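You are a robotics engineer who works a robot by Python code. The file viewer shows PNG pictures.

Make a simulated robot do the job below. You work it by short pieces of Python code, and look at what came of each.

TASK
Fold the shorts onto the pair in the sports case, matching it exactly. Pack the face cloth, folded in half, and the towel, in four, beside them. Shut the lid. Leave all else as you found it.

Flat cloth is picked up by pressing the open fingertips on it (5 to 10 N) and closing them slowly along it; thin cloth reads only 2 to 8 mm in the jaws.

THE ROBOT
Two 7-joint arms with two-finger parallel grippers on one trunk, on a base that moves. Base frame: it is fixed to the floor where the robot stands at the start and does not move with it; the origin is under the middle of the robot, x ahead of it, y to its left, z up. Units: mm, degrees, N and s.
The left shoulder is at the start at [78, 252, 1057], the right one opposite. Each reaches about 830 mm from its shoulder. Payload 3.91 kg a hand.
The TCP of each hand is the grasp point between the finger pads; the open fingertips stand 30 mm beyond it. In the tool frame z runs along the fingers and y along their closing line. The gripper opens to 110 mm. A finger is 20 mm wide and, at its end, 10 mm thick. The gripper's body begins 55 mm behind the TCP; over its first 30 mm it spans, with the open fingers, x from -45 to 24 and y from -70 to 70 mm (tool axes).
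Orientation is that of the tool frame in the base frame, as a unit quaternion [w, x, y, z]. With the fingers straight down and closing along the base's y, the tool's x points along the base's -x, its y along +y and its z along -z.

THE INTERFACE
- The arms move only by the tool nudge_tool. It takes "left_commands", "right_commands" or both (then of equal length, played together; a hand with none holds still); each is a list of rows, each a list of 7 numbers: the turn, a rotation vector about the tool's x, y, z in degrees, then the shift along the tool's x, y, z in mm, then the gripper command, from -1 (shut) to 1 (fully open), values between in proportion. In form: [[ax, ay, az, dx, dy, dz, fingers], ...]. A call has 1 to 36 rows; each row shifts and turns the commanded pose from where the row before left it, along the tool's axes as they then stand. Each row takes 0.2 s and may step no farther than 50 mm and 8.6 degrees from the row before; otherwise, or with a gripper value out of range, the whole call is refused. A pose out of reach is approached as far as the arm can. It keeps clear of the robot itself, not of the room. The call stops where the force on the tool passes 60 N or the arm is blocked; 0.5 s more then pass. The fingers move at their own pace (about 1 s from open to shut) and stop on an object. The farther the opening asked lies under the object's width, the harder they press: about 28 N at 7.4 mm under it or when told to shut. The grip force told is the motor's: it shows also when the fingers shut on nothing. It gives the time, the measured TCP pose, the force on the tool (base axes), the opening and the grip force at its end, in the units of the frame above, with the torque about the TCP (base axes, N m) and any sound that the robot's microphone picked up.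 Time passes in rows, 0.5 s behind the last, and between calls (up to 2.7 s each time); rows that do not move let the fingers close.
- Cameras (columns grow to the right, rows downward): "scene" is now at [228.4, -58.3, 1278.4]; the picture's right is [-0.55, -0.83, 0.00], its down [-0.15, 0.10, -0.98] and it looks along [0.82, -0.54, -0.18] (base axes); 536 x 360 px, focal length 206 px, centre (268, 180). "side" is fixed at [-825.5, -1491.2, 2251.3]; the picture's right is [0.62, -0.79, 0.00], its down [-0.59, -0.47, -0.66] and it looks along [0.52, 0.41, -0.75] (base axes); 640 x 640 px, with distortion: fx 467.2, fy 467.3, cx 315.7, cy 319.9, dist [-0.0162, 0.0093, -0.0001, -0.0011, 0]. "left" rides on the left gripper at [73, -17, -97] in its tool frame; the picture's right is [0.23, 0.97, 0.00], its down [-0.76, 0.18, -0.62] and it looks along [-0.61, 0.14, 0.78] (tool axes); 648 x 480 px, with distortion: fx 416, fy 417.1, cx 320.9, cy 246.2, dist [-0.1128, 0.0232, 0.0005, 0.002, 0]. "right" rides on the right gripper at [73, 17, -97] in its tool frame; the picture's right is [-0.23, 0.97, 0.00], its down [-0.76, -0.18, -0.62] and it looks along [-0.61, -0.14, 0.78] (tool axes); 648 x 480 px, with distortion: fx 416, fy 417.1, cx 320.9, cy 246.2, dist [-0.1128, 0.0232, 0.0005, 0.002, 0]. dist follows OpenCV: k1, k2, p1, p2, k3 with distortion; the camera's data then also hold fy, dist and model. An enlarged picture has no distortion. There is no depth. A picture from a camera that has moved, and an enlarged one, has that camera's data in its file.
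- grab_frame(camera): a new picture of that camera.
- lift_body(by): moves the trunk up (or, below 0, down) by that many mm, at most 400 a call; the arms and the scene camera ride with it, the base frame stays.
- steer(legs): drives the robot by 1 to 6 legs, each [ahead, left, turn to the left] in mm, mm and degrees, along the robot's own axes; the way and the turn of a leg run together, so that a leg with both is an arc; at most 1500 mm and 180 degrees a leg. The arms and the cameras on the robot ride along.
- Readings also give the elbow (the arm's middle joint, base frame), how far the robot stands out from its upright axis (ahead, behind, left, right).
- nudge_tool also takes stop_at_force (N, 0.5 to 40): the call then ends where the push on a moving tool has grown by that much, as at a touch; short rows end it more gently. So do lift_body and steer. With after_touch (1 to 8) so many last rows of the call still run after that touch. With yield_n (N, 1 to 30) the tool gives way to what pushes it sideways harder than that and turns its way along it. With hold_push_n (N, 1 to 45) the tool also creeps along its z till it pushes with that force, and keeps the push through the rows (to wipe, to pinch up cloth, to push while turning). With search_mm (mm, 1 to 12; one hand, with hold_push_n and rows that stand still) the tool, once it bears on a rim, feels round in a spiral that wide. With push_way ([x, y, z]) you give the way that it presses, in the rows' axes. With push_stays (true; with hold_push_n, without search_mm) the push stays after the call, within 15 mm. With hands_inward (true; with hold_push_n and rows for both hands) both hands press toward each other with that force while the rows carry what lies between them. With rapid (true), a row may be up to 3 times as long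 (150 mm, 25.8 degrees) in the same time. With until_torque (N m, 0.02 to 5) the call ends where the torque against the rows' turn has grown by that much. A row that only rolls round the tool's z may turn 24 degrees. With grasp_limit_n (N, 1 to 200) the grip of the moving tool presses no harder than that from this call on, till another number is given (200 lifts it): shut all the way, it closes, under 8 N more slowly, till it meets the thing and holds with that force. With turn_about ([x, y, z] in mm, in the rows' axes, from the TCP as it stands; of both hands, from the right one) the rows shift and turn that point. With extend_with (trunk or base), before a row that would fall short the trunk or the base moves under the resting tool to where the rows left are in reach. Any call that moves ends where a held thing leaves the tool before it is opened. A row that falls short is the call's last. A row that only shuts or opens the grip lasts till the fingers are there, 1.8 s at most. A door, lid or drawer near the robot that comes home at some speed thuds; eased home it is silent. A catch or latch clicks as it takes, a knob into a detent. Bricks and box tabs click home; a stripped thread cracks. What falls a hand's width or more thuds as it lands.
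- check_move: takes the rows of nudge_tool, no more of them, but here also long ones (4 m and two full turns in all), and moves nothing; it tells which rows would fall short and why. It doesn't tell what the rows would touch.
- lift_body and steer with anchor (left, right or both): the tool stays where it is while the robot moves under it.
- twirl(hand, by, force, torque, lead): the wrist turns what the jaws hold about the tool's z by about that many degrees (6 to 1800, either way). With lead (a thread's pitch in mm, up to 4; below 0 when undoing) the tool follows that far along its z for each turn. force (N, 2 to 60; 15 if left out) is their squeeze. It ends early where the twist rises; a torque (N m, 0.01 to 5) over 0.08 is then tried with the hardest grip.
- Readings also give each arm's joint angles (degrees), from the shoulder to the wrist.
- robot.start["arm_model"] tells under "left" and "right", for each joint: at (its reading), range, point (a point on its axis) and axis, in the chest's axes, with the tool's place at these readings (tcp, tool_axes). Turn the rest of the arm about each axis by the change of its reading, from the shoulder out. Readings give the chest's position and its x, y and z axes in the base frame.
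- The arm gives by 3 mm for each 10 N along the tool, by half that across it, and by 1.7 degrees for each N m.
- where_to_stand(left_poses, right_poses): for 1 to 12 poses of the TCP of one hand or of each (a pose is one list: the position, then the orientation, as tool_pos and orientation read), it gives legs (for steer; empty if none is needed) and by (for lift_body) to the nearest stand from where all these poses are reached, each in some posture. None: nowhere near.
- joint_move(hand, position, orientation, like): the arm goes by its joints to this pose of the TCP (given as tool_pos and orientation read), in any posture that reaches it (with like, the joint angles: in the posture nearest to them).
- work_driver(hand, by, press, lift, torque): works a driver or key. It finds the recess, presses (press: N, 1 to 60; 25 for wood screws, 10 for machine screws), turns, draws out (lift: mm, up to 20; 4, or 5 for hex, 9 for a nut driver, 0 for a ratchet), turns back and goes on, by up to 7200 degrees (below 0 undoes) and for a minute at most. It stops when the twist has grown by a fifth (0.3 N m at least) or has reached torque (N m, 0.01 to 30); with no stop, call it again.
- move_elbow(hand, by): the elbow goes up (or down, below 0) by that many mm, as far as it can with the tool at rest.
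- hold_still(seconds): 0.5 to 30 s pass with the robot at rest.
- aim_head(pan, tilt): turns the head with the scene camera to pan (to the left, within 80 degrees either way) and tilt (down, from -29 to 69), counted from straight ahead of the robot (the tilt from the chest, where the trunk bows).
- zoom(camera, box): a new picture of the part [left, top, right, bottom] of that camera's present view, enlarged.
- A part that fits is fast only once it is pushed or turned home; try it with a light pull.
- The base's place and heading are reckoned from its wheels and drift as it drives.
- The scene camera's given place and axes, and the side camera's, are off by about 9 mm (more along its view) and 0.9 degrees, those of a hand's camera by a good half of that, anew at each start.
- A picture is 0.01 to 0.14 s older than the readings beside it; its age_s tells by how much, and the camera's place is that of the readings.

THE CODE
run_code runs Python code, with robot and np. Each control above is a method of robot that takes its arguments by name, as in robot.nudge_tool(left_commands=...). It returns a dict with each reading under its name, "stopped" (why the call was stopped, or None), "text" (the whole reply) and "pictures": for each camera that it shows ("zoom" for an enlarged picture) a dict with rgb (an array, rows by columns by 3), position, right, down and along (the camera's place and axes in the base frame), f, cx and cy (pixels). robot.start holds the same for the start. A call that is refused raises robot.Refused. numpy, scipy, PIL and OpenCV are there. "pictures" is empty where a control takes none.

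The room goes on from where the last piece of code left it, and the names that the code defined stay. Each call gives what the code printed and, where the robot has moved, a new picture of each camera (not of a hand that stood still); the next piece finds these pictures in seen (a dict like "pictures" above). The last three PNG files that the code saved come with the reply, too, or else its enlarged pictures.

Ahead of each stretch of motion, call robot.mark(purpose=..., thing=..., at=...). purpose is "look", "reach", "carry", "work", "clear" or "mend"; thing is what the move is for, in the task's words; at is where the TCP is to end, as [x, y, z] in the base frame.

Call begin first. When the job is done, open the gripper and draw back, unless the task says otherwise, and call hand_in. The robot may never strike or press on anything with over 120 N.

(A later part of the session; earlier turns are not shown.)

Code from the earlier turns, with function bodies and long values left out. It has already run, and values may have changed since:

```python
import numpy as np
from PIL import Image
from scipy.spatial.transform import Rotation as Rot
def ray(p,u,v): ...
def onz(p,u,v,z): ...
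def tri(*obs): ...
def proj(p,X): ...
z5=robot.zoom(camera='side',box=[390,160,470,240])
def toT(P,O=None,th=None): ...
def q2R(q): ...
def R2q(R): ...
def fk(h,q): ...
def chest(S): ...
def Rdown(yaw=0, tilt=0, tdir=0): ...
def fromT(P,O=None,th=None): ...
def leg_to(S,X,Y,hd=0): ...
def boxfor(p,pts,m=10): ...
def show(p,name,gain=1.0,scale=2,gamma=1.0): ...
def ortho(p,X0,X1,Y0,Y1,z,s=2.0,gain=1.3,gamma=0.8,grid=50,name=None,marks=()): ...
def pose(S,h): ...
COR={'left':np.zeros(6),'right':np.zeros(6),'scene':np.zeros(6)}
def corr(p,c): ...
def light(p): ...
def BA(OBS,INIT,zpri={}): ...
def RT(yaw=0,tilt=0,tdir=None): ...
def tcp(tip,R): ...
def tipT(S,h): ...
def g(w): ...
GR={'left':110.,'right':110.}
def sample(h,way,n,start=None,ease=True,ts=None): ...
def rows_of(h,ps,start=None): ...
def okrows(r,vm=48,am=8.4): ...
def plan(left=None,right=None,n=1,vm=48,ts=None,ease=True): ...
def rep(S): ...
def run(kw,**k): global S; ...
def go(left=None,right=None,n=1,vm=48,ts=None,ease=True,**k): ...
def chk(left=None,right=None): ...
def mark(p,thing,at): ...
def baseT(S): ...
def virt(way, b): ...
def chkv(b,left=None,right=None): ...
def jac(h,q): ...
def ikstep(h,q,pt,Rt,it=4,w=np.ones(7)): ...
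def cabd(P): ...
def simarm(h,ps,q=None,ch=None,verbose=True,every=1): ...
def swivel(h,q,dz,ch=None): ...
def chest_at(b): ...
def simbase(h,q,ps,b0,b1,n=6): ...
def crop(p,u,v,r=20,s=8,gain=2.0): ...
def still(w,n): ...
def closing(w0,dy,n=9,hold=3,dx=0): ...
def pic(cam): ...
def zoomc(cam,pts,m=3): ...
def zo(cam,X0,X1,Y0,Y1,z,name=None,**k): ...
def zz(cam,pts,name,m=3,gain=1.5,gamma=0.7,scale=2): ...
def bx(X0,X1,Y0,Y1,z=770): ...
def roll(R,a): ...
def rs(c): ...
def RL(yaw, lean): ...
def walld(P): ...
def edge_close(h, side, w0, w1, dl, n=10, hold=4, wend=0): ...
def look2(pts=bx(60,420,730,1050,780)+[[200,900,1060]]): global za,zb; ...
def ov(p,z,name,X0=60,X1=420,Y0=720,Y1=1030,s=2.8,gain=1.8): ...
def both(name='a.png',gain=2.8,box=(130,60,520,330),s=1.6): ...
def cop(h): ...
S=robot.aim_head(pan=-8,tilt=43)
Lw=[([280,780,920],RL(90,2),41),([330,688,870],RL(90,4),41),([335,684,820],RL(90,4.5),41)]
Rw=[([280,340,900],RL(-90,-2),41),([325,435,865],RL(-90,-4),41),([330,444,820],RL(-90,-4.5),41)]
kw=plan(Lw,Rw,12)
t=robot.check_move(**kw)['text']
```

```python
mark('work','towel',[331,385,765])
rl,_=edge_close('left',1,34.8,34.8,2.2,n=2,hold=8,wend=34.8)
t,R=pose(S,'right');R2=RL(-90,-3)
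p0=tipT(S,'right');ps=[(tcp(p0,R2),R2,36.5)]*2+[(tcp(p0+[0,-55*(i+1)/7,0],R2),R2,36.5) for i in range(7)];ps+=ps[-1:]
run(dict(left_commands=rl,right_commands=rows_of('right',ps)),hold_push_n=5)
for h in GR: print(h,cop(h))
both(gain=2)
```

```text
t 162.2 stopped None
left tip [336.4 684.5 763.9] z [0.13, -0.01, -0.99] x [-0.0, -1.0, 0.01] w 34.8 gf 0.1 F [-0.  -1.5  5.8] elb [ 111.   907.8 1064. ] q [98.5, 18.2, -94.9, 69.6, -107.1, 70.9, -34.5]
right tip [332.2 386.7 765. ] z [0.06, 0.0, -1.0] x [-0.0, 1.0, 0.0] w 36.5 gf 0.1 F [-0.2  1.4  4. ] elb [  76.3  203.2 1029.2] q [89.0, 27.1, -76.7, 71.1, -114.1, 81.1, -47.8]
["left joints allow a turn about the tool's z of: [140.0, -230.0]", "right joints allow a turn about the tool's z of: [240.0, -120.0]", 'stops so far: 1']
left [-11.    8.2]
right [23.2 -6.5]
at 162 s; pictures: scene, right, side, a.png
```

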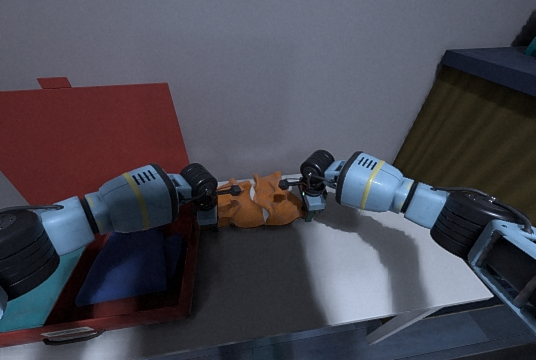

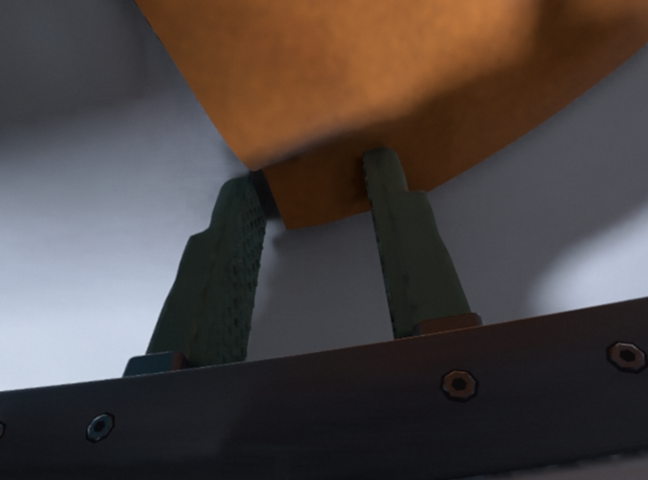

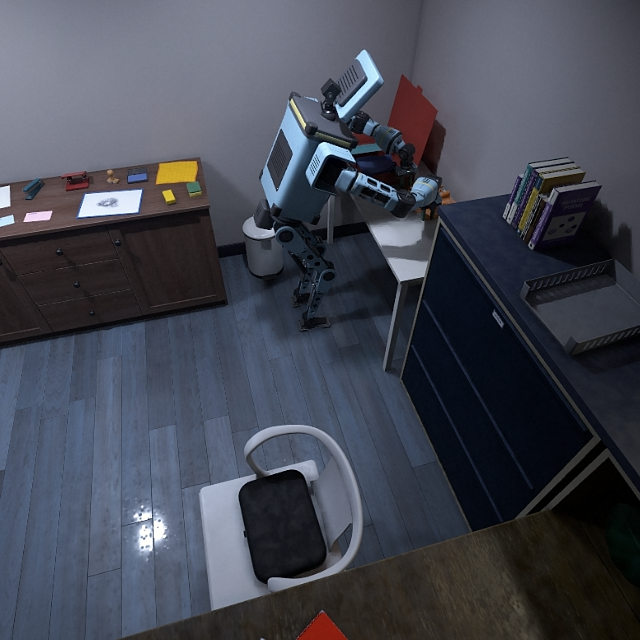

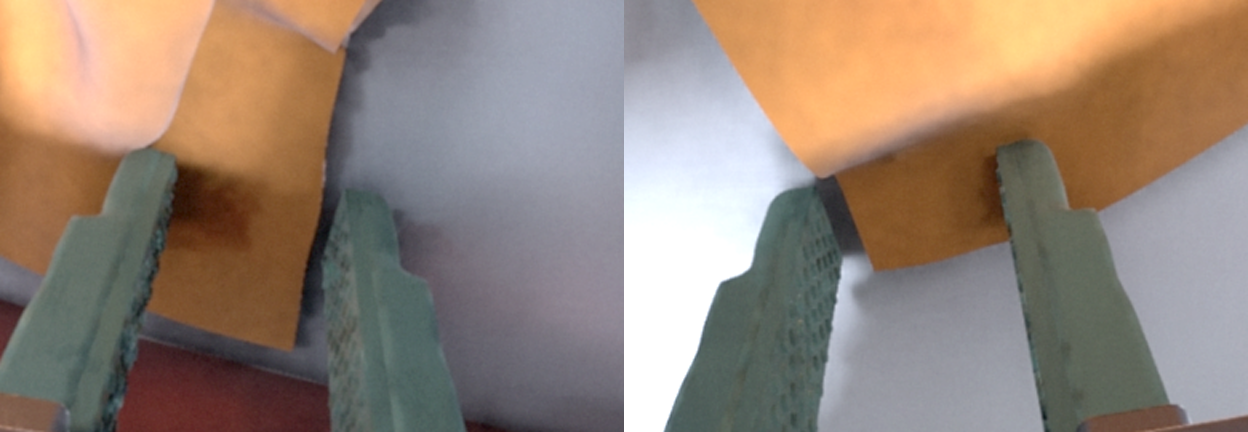

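```python
def edge_close2(h,side,w0,w1,l0,dl,n=8,hold=4):
    t,R=pose(S,h);pin=t+R@np.array([0,-side*w0/2,30]);ps=[]
    for s,a in [(0,l0/2),(0,l0)]+[(i/n,l0+dl*(i/n)**2) for i in range(1,n+1)]:
        w=w0+(w1-w0)*s;Ri=R@Rot.from_euler('x',side*a,degrees=True).as_matrix()
        ps.append((pin-Ri@np.array([0,-side*w/2,30]),Ri,w))
    ps+=[(ps[-1][0],ps[-1][1],0)]*hold
    return rows_of(h,ps)
mark('work','towel',[350,685,765])
run(dict(left_commands=edge_close2('left',1,34.8,7,0,7),right_commands=edge_close2('right',-1,36.5,7,2.2,9)),hold_push_n=6,grasp_limit_n=12)
both(gain=2)
```

```text
t 165.6 stopped None
left tip [349.5 685.6 763.7] z [0.25, -0.0, -0.97] x [-0.0, -1.0, 0.0] w 5.3 gf 11.9 F [-2.6  0.2  4.9] elb [ 109.5  916.6 1064.1] q [98.6, 19.6, -96.5, 73.4, -114.5, 66.8, -29.1]
right tip [346.2 385.5 765.7] z [0.25, -0.0, -0.97] x [-0.0, 1.0, -0.0] w 4.6 gf 12.7 F [-1.8 -0.2  4.6] elb [  64.3  184.3 1025. ] q [87.4, 30.7, -77.7, 79.0, -123.2, 74.0, -41.4]
["left joints allow a turn about the tool's z of: [140.0, -230.0]", "right joints allow a turn about the tool's z of: [240.0, -140.0]", 'stops so far: 1']
at 166 s; pictures: scene, right, left, side, a.png
```

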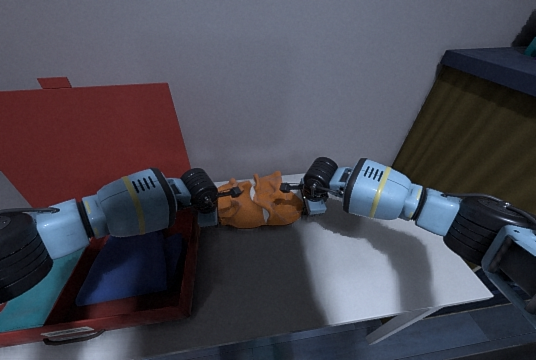

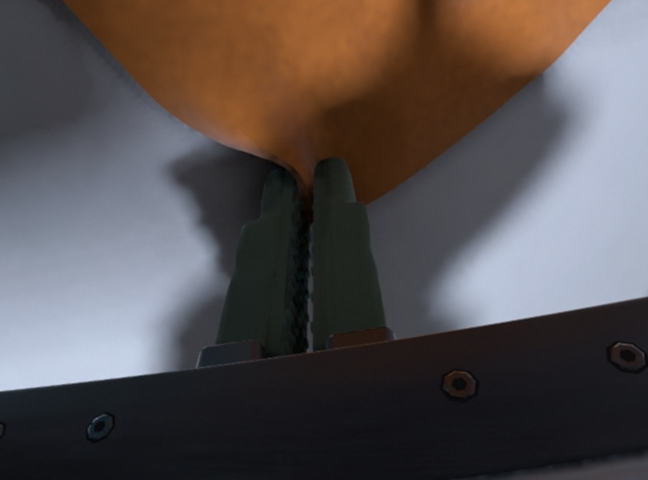

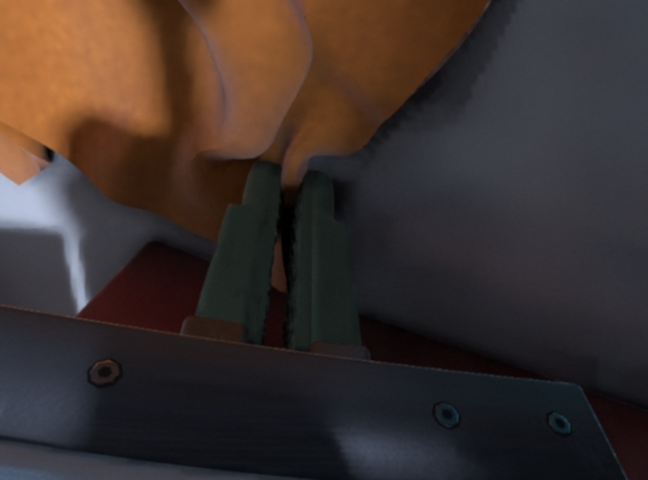

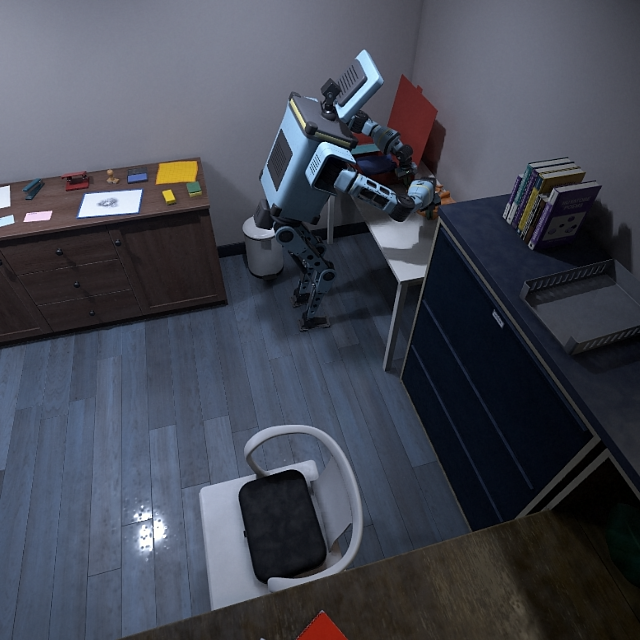

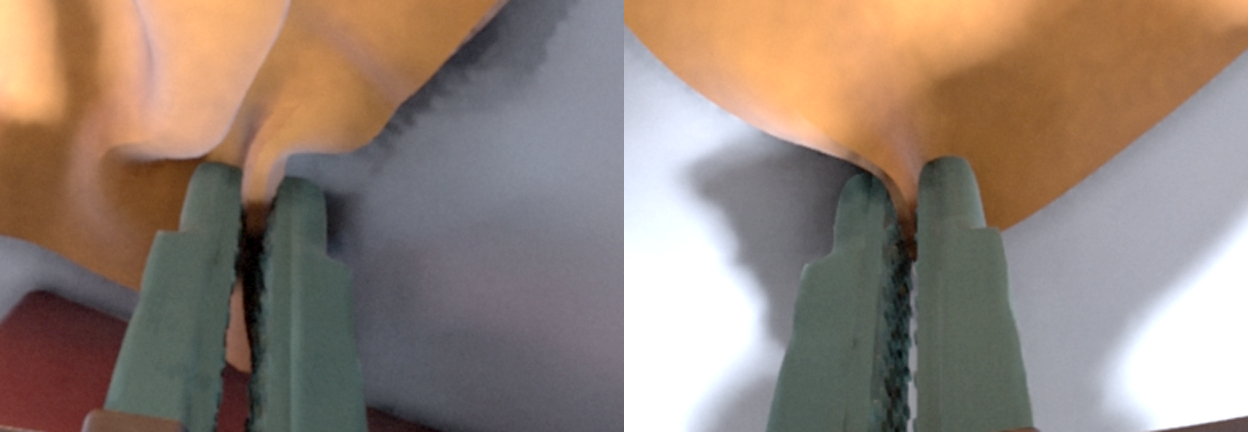

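```python
mark('work','towel',[300,655,1080])
Lw=[([335,672,850],RL(90,10),0),([305,658,980],RL(90,5),0),([300,655,1085],RL(90,3),0)]
Rw=[([332,350,850],RL(-90,-10),0),([305,300,980],RL(-90,-5),0),([300,285,1085],RL(-90,-3),0)]
kw=plan(Lw,Rw,16,ts=[0,1,2.2,3.2]);t=robot.check_move(**kw)['text'];print(t)
m=simarm('right',sample('right',Rw,12),every=3)[1];print(m)
if 'every row' in t and m>90:
    run(kw)
    za=zz('scene',bx(280,320,230,720,770)+bx(280,320,230,720,1120),'a.png',scale=2,gain=1.6)
```

```text
every row is in reach
0 elb [  62.6  176.2 1033.3] cab 212 err 0 [  89.   32.  -77.   81. -121.   76.  -42.]
3 elb [  58.2  147.2 1068.6] cab 183 err 0 [  94.   38.  -74.   87. -113.   86.  -44.]
6 elb [  48.1  119.2 1111.9] cab 157 err 0 [ 102.   44.  -69.   91. -103.   98.  -47.]
9 elb [  52.7  119.8 1153.1] cab 157 err 0 [111.  44. -66.  87. -97. 108. -49.]
11 elb [  57.9  126.9 1173.9] cab 163 err 0 [115.  42. -65.  83. -95. 113. -50.]
155.485192409643
t 169.3 stopped None
left tip [ 302.1  655.2 1082.7] z [0.05, 0.0, -1.0] x [-0.0, -1.0, -0.0] w 5.0 gf 10.2 F [-0.7 -0.3 -0.4] elb [ 119.9  899.4 1223. ] q [125.4, 16.7, -80.9, 75.3, -85.6, 102.7, -30.0]
right tip [ 299.7  285.3 1082.5] z [0.06, 0.0, -1.0] x [-0.0, 1.0, 0.0] w 4.6 gf 12.8 F [-0.1  0.1 -0.5] elb [  45.4  115.6 1209. ] q [125.1, 44.8, -80.9, 84.5, -86.1, 104.2, -49.9]
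["left joints allow a turn about the tool's z of: [140.0, -200.0]", "right joints allow a turn about the tool's z of: [220.0, -120.0]", 'stops so far: 1']
at 169 s; pictures: scene, right, left, side, a.png
```

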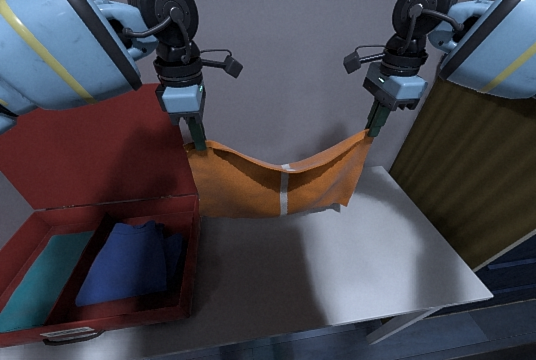

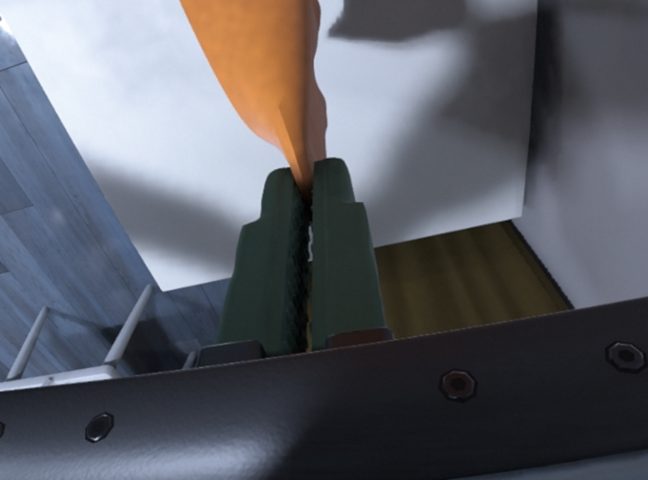

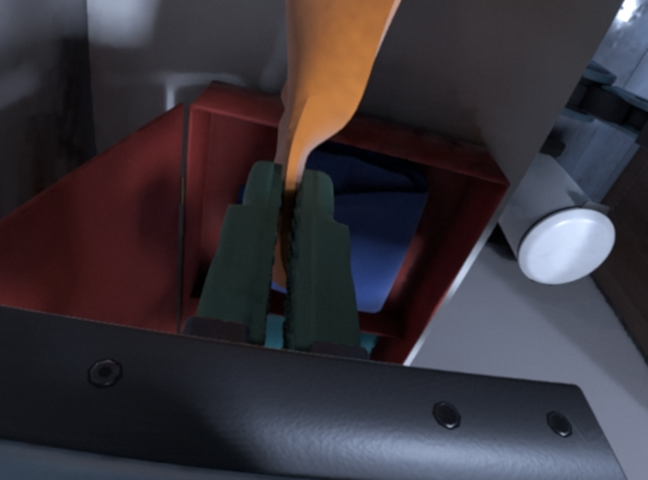

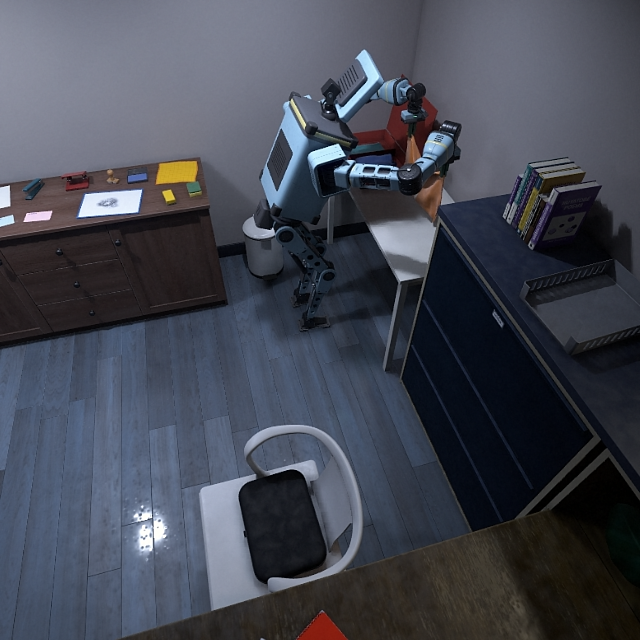

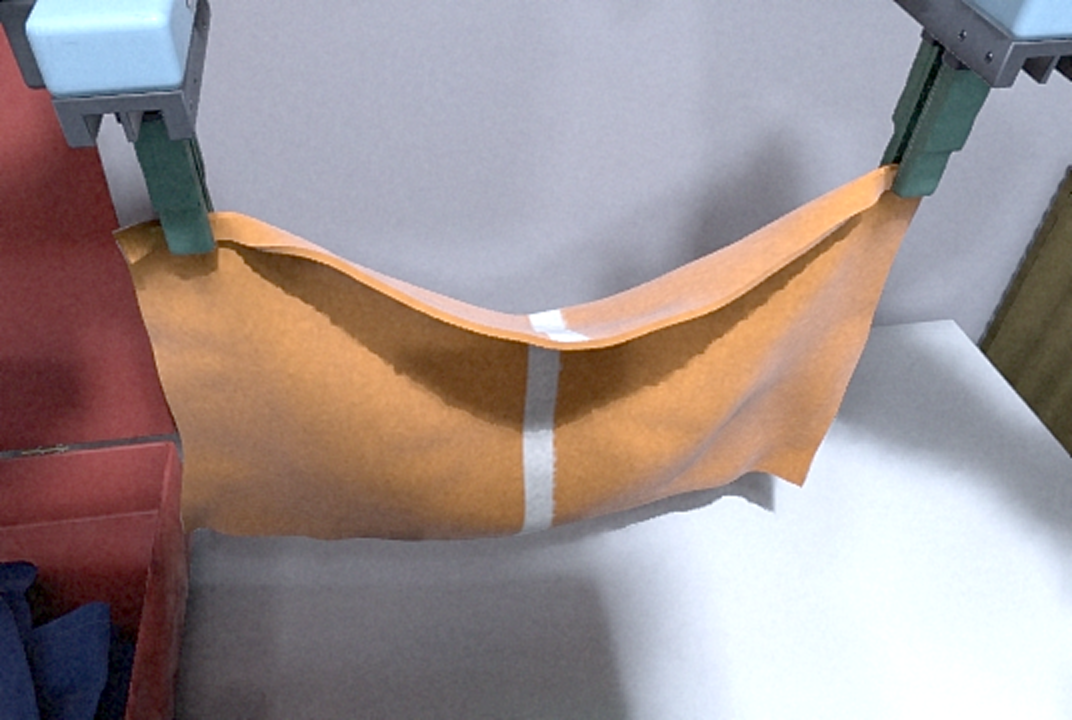

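```python
go(left=[([300,645,1095],RL(90,3),0)],right=[([300,240,1095],RL(-90,-3),0)],n=4)
go(left=[([300,645,1095],RL(90,3),0)],right=[([300,200,1095],RL(-90,-3),0)],n=14,ease=False,stop_at_force=1.2)
za=zz('scene',bx(280,320,170,720,770)+bx(280,320,170,720,1120),'a.png',scale=2,gain=1.6)
```

```text
t 173.4 stopped None
left tip [ 300.6  645.5 1094.3] z [0.05, 0.0, -1.0] x [-0.0, -1.0, -0.0] w 5.0 gf 10.9 F [-0.3 -0.3 -0.4] elb [ 116.5  892.1 1242.9] q [128.8, 15.3, -84.8, 73.8, -81.7, 100.8, -30.0]
right tip [ 300.   239.8 1094.7] z [0.05, -0.0, -1.0] x [-0.0, 1.0, -0.0] w 4.6 gf 12.0 F [-0.1  0.2 -0.1] elb [  30.7  102.  1216. ] q [127.0, 48.0, -82.2, 81.0, -85.9, 105.7, -56.5]
["left joints allow a turn about the tool's z of: [140.0, -200.0]", "right joints allow a turn about the tool's z of: [230.0, -110.0]", 'stops so far: 1']
t 174.8 stopped stopped in row 4 (right hand): the force on the tool changed by as much as was asked; the commanded pose now lies on the row's line, as far along as the tool got
left tip [ 300.4  645.1 1094.8] z [0.05, 0.0, -1.0] x [-0.0, -1.0, -0.0] w 5.0 gf 11.7 F [-0.1 -1.2 -0.3] elb [ 117.4  891.2 1242.9] q [128.9, 15.3, -84.8, 73.7, -81.7, 100.8, -30.0]
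right tip [ 299.8  233.6 1094.6] z [0.05, -0.0, -1.0] x [-0.0, 1.0, -0.0] w 4.6 gf 12.7 F [-0.2  1.3  0. ] elb [  28.7   99.4 1216. ] q [127.0, 48.5, -82.1, 80.7, -86.1, 105.8, -57.4]
["left joints allow a turn about the tool's z of: [140.0, -200.0]", "right joints allow a turn about the tool's z of: [230.0, -110.0]", 'stops so far: 1', "stopped in row 4 (right hand): the force on the tool changed by as much as was asked; the commanded pose now lies on the row's line, as far along as the tool got"]
at 175 s; pictures: scene, right, left, side, a.png
```

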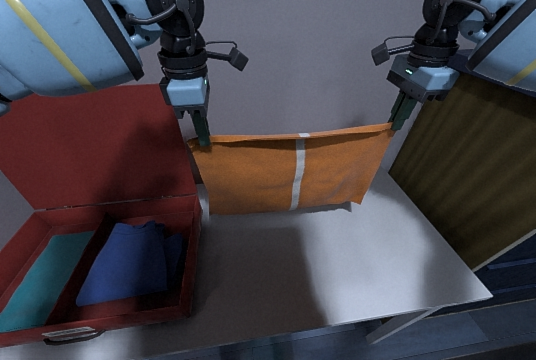

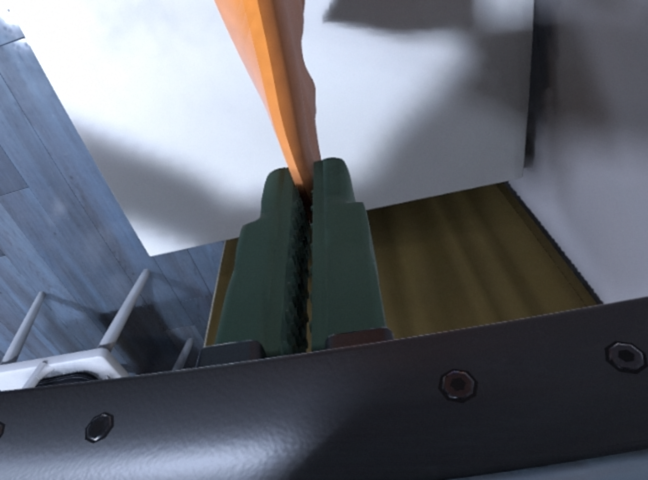

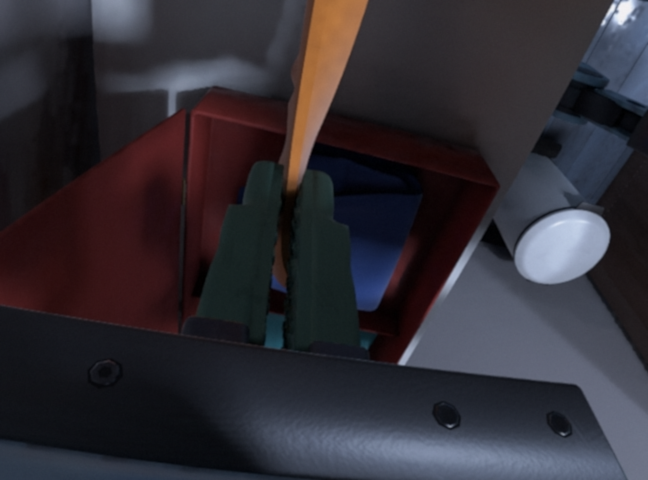

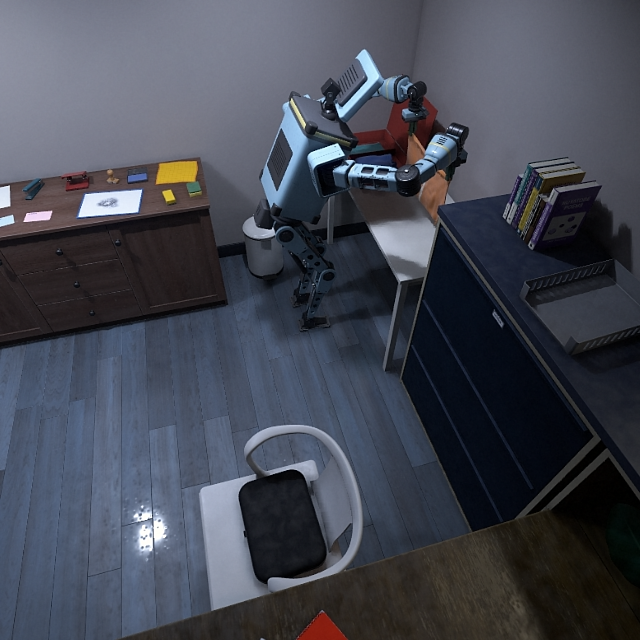

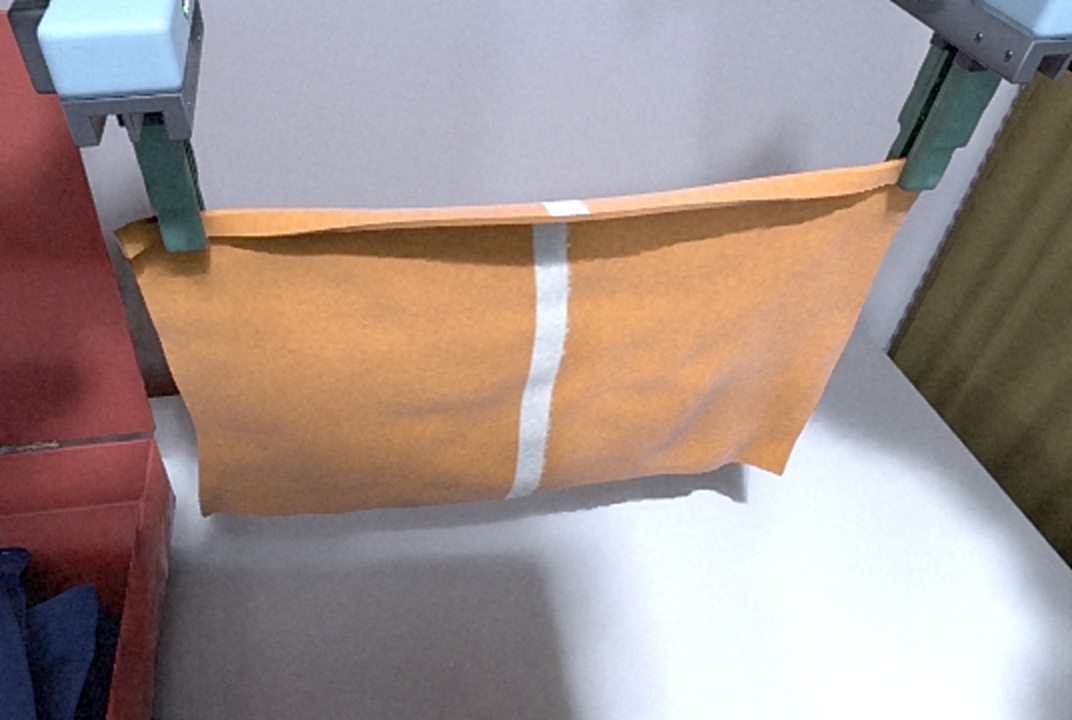

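```python
def onx(p,u,v,X):
    o,d=ray(p,u,v);o2=toT(o);d2=toT(o+d)-o2;return o2+d2*(X-o2[0])/d2[0]
for n,uv in dict(BL=(205,516),BM=(520,495),BR=(782,474),TL=(116,233),TM=(565,201),TR=(915,200)).items(): print(n,onx(za,uv[0]/2,uv[1]/2,303))
Lw=[([395,645,1075],RL(90,8),0),([400,645,1045],RL(90,12),0),([330,645,1005],RL(90,20),0),([200,645,900],RL(90,25),0),([85,645,800],RL(90,15),0)]
Rw=[([p[0],236,p[2]],RL(-90,-l),0) for (p,_,_),l in zip(Lw,(8,12,20,25,15))]
kw=plan(Lw,Rw,24);t=robot.check_move(**kw)['text'];print(t)
m=simarm('right',sample('right',Rw,24),every=3)[1];print(m)
```

```text
BL [303.  682.2 856.9]
BM [303.  445.  836.9]
BR [303.  224.6 823. ]
TL [ 303.   680.2 1099.2]
TM [ 303.   439.2 1096. ]
TR [ 303.   221.7 1076.8]
every row is in reach
0 elb [  39.9  111.9 1217.4] cab 156 err 0 [127.  46. -83.  75. -88. 105. -60.]
3 elb [  69.7  151.1 1218.8] cab 189 err 0 [126.  37. -84.  59. -91. 100. -68.]
6 elb [  66.1  139.9 1195.5] cab 176 err 0 [121.  40. -84.  64. -95.  90. -66.]
9 elb [  -1.    67.2 1170.8] cab 130 err 0 [ 117.   57.  -84.   96. -101.   82.  -51.]
12 elb [ -53.2   33.8 1153.2] cab 140 err 0 [ 112.   68.  -87.  115. -107.   76.  -41.]
15 elb [-100.8   14.4 1141. ] cab 165 err 0 [ 105.   76.  -91.  128. -119.   69.  -33.]
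18 elb [-123.6    8.2 1134.7] cab 183 err 0 [ 100.   80.  -95.  134. -124.   67.  -29.]
21 elb [-136.7    5.5 1129.6] cab 197 err 0 [  95.   82.  -99.  136. -129.   65.  -27.]
23 elb [-141.4    4.9 1126.7] cab 203 err 0 [  93.   82. -101.  137. -131.   64.  -25.]
130.37112413435142
at 176 s; pictures: scene, side
```

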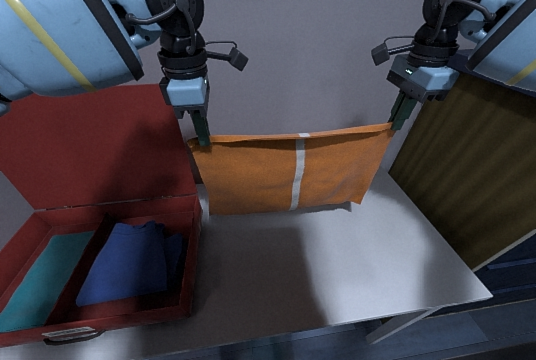

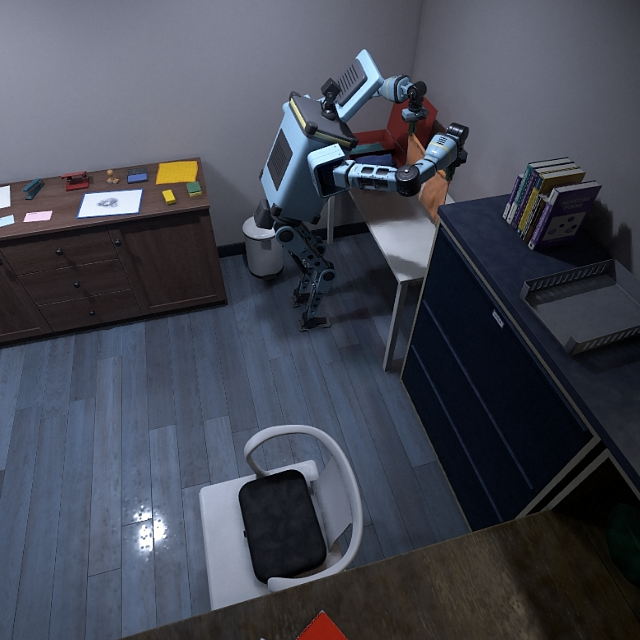

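```python
mark('work','towel',[90,645,797])
LW=[([385,1065],8),([395,1022],12),([330,985],20),([200,882],25),([90,797],15)]
Lw=[([p[0],645,p[1]],RL(90,l),0) for p,l in LW];Rw=[([p[0],235,p[1]],RL(-90,-l),0) for p,l in LW]
kw=plan(Lw,Rw,26);t=robot.check_move(**kw)['text'];print(t)
if 'every row' in t:
    run(kw)
    zf=zo('scene',40,420,170,730,765,'a.png',s=2,gain=1.5,grid=20)
```

```text
every row is in reach
t 181.7 stopped None
left tip [ 89.9 643.5 796.4] z [0.26, -0.0, -0.97] x [0.0, -1.0, 0.0] w 4.8 gf 10.8 F [-0.3 -0.4 -0.2] elb [ 107.7  934.  1080. ] q [102.1, 22.6, -109.1, 127.6, -128.5, 84.3, 22.2]
right tip [ 89.6 236.4 797.9] z [0.26, -0.0, -0.97] x [0.0, 1.0, -0.0] w 4.6 gf 12.3 F [ 0.3  0.3 -0.1] elb [-139.2    5.5 1121.9] q [88.7, 81.6, -96.3, 136.1, -130.8, 64.3, -25.7]
["left joints allow a turn about the tool's z of: [230.0, -190.0]", "right joints allow a turn about the tool's z of: [200.0, -150.0]", 'stops so far: 1']
at 182 s; pictures: scene, right, left, side, a.png
```

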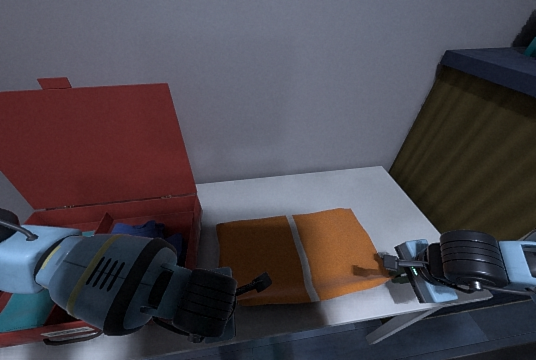

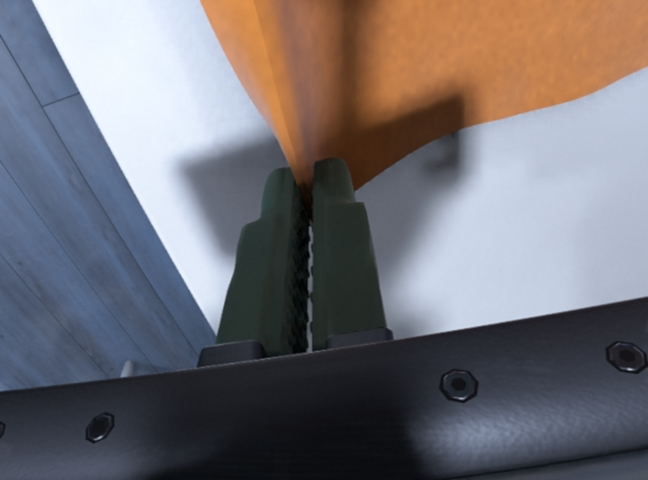

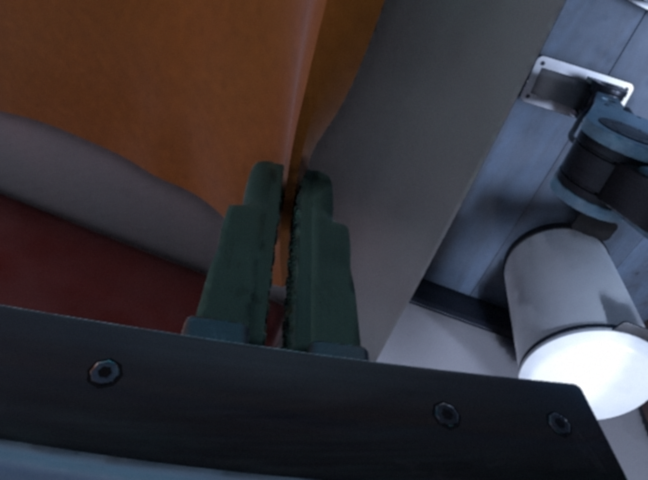

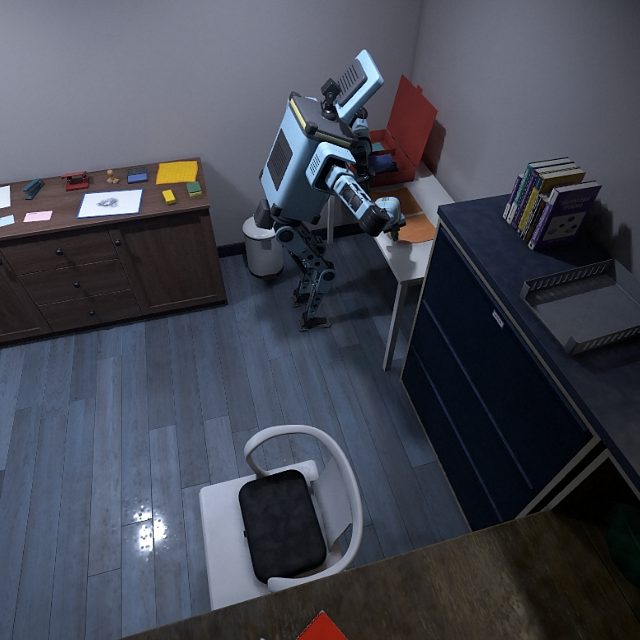

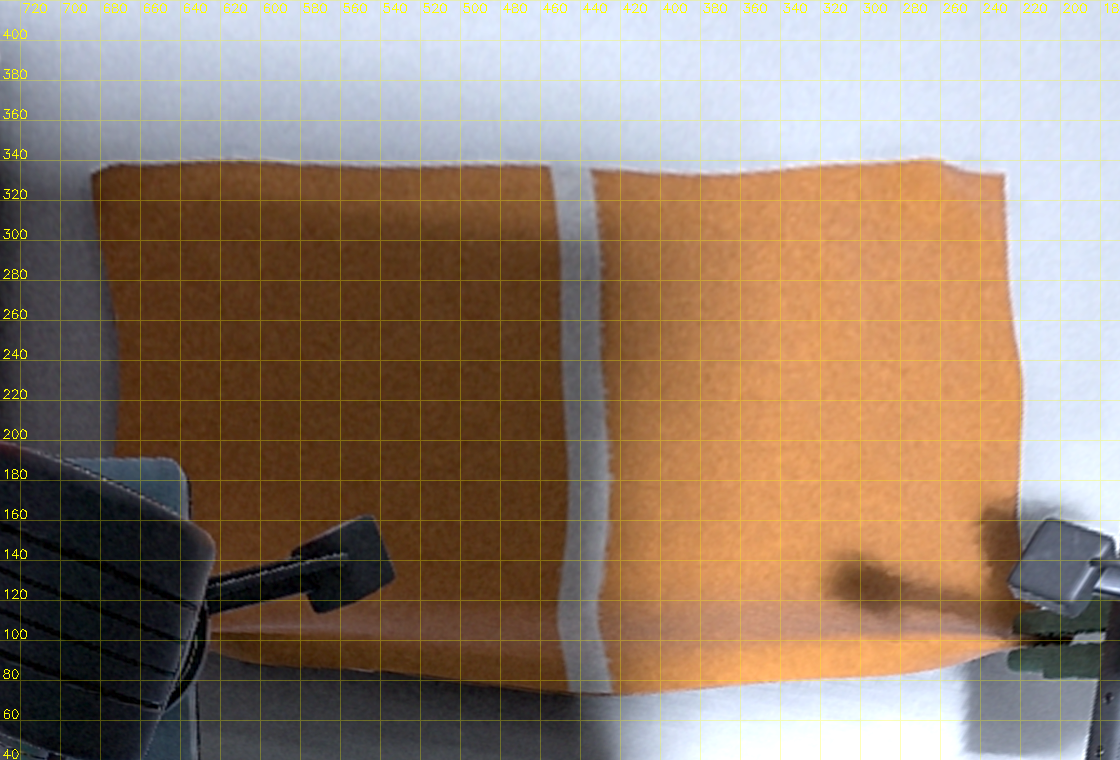

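```python
mark('work','towel',[298,643,781])
LW=[([118,845],5),([190,868],-8),([262,830],-19),([298,782],-25)]
Lw=[([p[0],643,p[1]],RL(90,l),0) for p,l in LW];Rw=[([p[0],236,p[1]],RL(-90,-l),0) for p,l in LW]
kw=plan(Lw,Rw,18);t=robot.check_move(**kw)['text'];print(t)
m=simarm('right',sample('right',Rw,18),every=3)[1];print(m)
if 'every row' in t and m>90:
    run(kw)
    zf=zo('scene',140,380,170,730,767,'a.png',s=2.2,gain=1.5,grid=20)
```

```text
left hand would fall short: row 18 (row 18: the arm is stretched; short by 5.0 mm and 0.0 degrees; the last pose is in reach with the trunk moved by -50.0 mm; with extend_with the robot looks for a place from which the rows are in reach)
0 elb [-135.3    6.3 1123.7] cab 196 err 0 [  91.   81.  -95.  136. -126.   66.  -28.]
3 elb [-111.8   11.8 1127.6] cab 174 err 0 [  97.   78.  -91.  130. -110.   75.  -35.]
6 elb [ -60.4   31.8 1125.6] cab 144 err 0 [101.  68. -88. 116. -97.  84. -43.]
9 elb [  -1.    69.8 1119. ] cab 132 err 0 [103.  56. -88.  95. -90.  92. -52.]
12 elb [  49.1  122.2 1101.6] cab 160 err 0 [102.  43. -90.  71. -88.  96. -63.]
15 elb [  81.1  176.7 1083. ] cab 212 err 0 [100.  32. -91.  49. -87.  97. -73.]
17 elb [  96.2  217.2 1070.8] cab 252 err 0 [ 99.  25. -92.  34. -87.  98. -81.]
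132.40007394684034
at 182 s; pictures: scene, side
```

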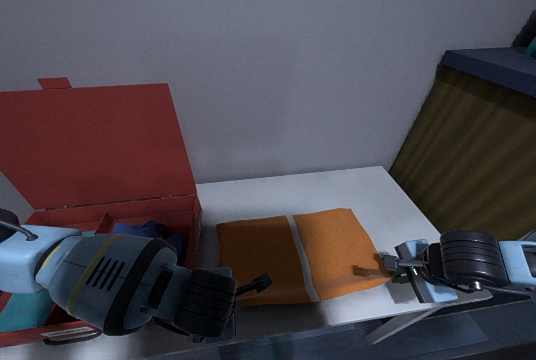

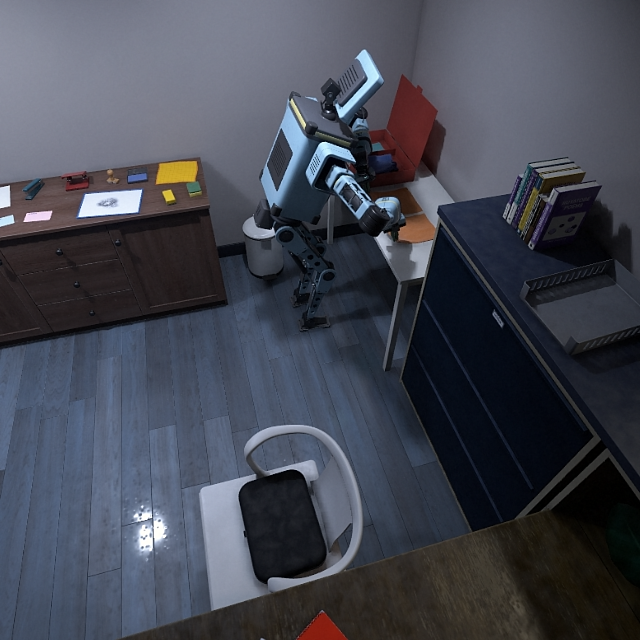

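```python
LW=[([118,845],5),([190,868],-8),([262,830],-16),([298,782],-20)]
Lw=[([p[0],643,p[1]],RL(90,l),0) for p,l in LW];Rw=[([p[0],236,p[1]],RL(-90,-l),0) for p,l in LW]
kw=plan(Lw,Rw,18);t=robot.check_move(**kw)['text'];print(t)
if 'every row' in t:
    run(kw)
    zf=zo('scene',140,380,170,730,767,'a.png',s=2.2,gain=1.5,grid=20)
```

```text
every row is in reach
t 185.8 stopped None
left tip [298.5 643.3 782.2] z [-0.34, 0.0, -0.94] x [0.0, -1.0, -0.0] w 4.8 gf 11.2 F [ 0.5 -0.   0.2] elb [ 119.   796.6 1071. ] q [99.7, -1.0, -95.4, 34.1, -82.6, 91.0, -54.6]
right tip [298.4 236.4 781.9] z [-0.34, -0.0, -0.94] x [-0.0, 1.0, -0.0] w 4.6 gf 12.4 F [-0.2 -0.2  0.1] elb [  82.7  183.1 1078.2] q [99.1, 31.2, -92.2, 47.3, -87.5, 92.6, -74.3]
["left joints allow a turn about the tool's z of: [110.0, -230.0]", "right joints allow a turn about the tool's z of: [240.0, -90.0]", 'stops so far: 1']
at 186 s; pictures: scene, right, left, side, a.png
```

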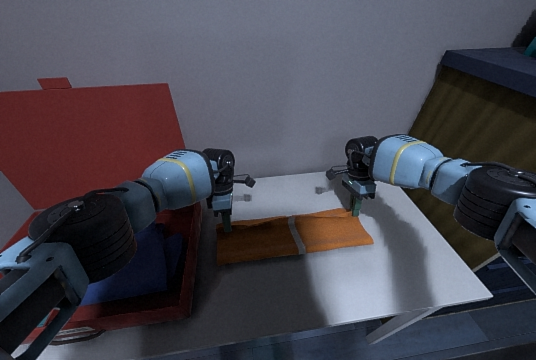

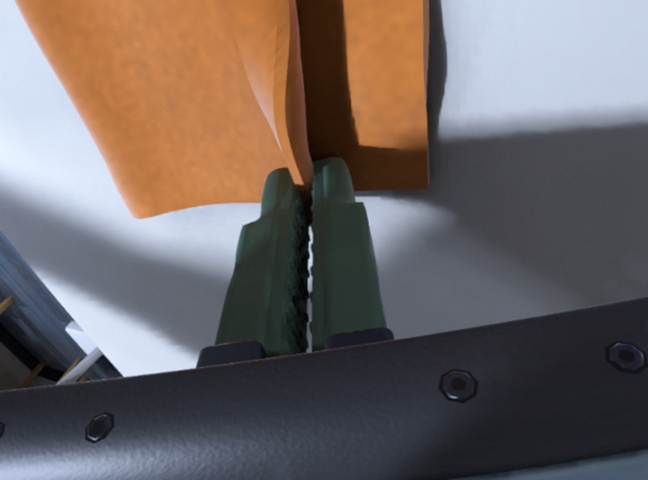

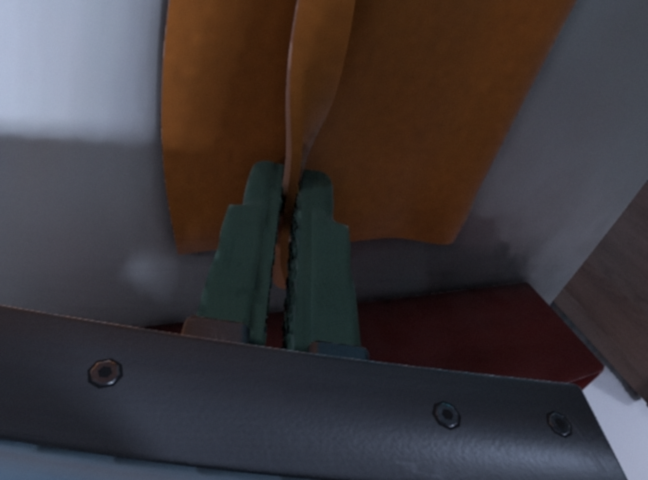

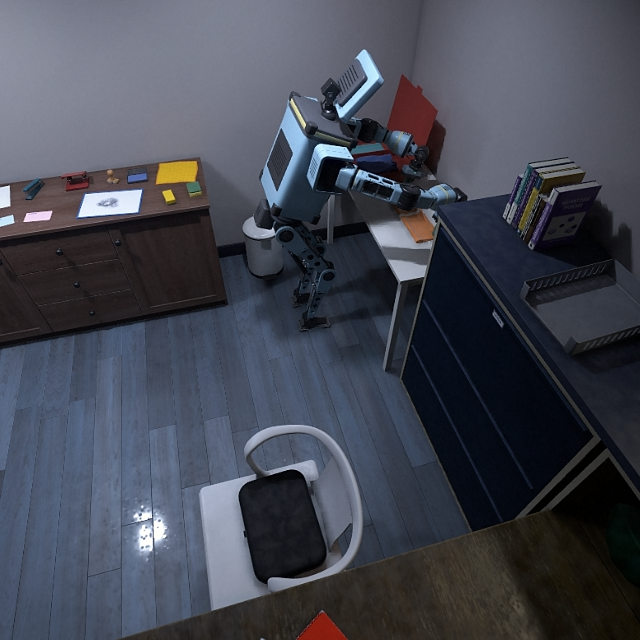

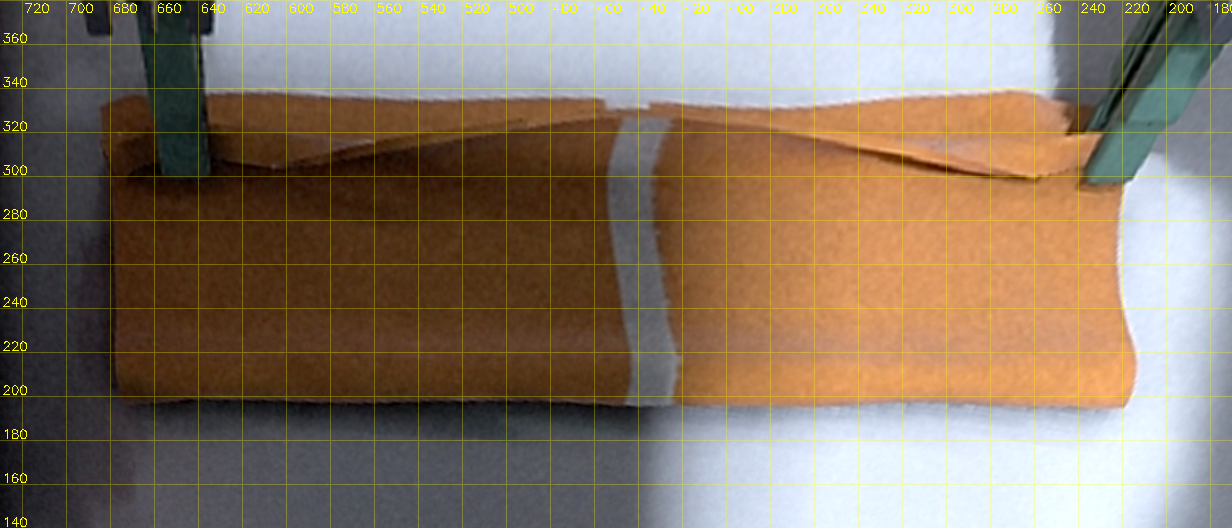

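```python
mark('clear','towel',[325,643,860])
Lf=[([317,643,785],RL(90,-10),42),([338,643,793],RL(90,-3),46),([325,655,865],RL(90,0),46)]
Rf=[([317,236,785],RL(-90,10),42),([338,236,793],RL(-90,3),46),([320,236,865],RL(-105,0),46)]
kw=plan(Lf,Rf,11,ts=[0,4,7,11],ease=False);t=robot.check_move(**kw)['text'];print(t)
if 'every row' in t:
    run(kw)
    zf=zo('scene',140,380,170,730,767,'a.png',s=2.2,gain=1.5,grid=20)
    both(box=(60,0,600,330),s=1.2,name='c.png',gain=1.8)
```

```text
every row is in reach
t 188.6 stopped None
left tip [325.  655.7 864.8] z [-0.01, 0.0, -1.0] x [-0.0, -1.0, -0.0] w 46.8 gf 0.1 F [ 0.1 -0.   0.2] elb [ 127.9  886.7 1133.9] q [111.1, 14.4, -97.7, 68.7, -89.9, 81.0, -35.2]
right tip [319.2 235.3 864.9] z [-0.0, 0.0, -1.0] x [0.26, 0.96, 0.0] w 44.6 gf 0.0 F [-0.  -0.1  0.3] elb [  40.9  108.3 1125. ] q [107.1, 46.6, -90.7, 76.9, -93.6, 82.8, -44.7]
["left joints allow a turn about the tool's z of: [130.0, -200.0]", "right joints allow a turn about the tool's z of: [210.0, -120.0]", 'stops so far: 1']
at 189 s; pictures: scene, right, left, side, a.png, c.png
```

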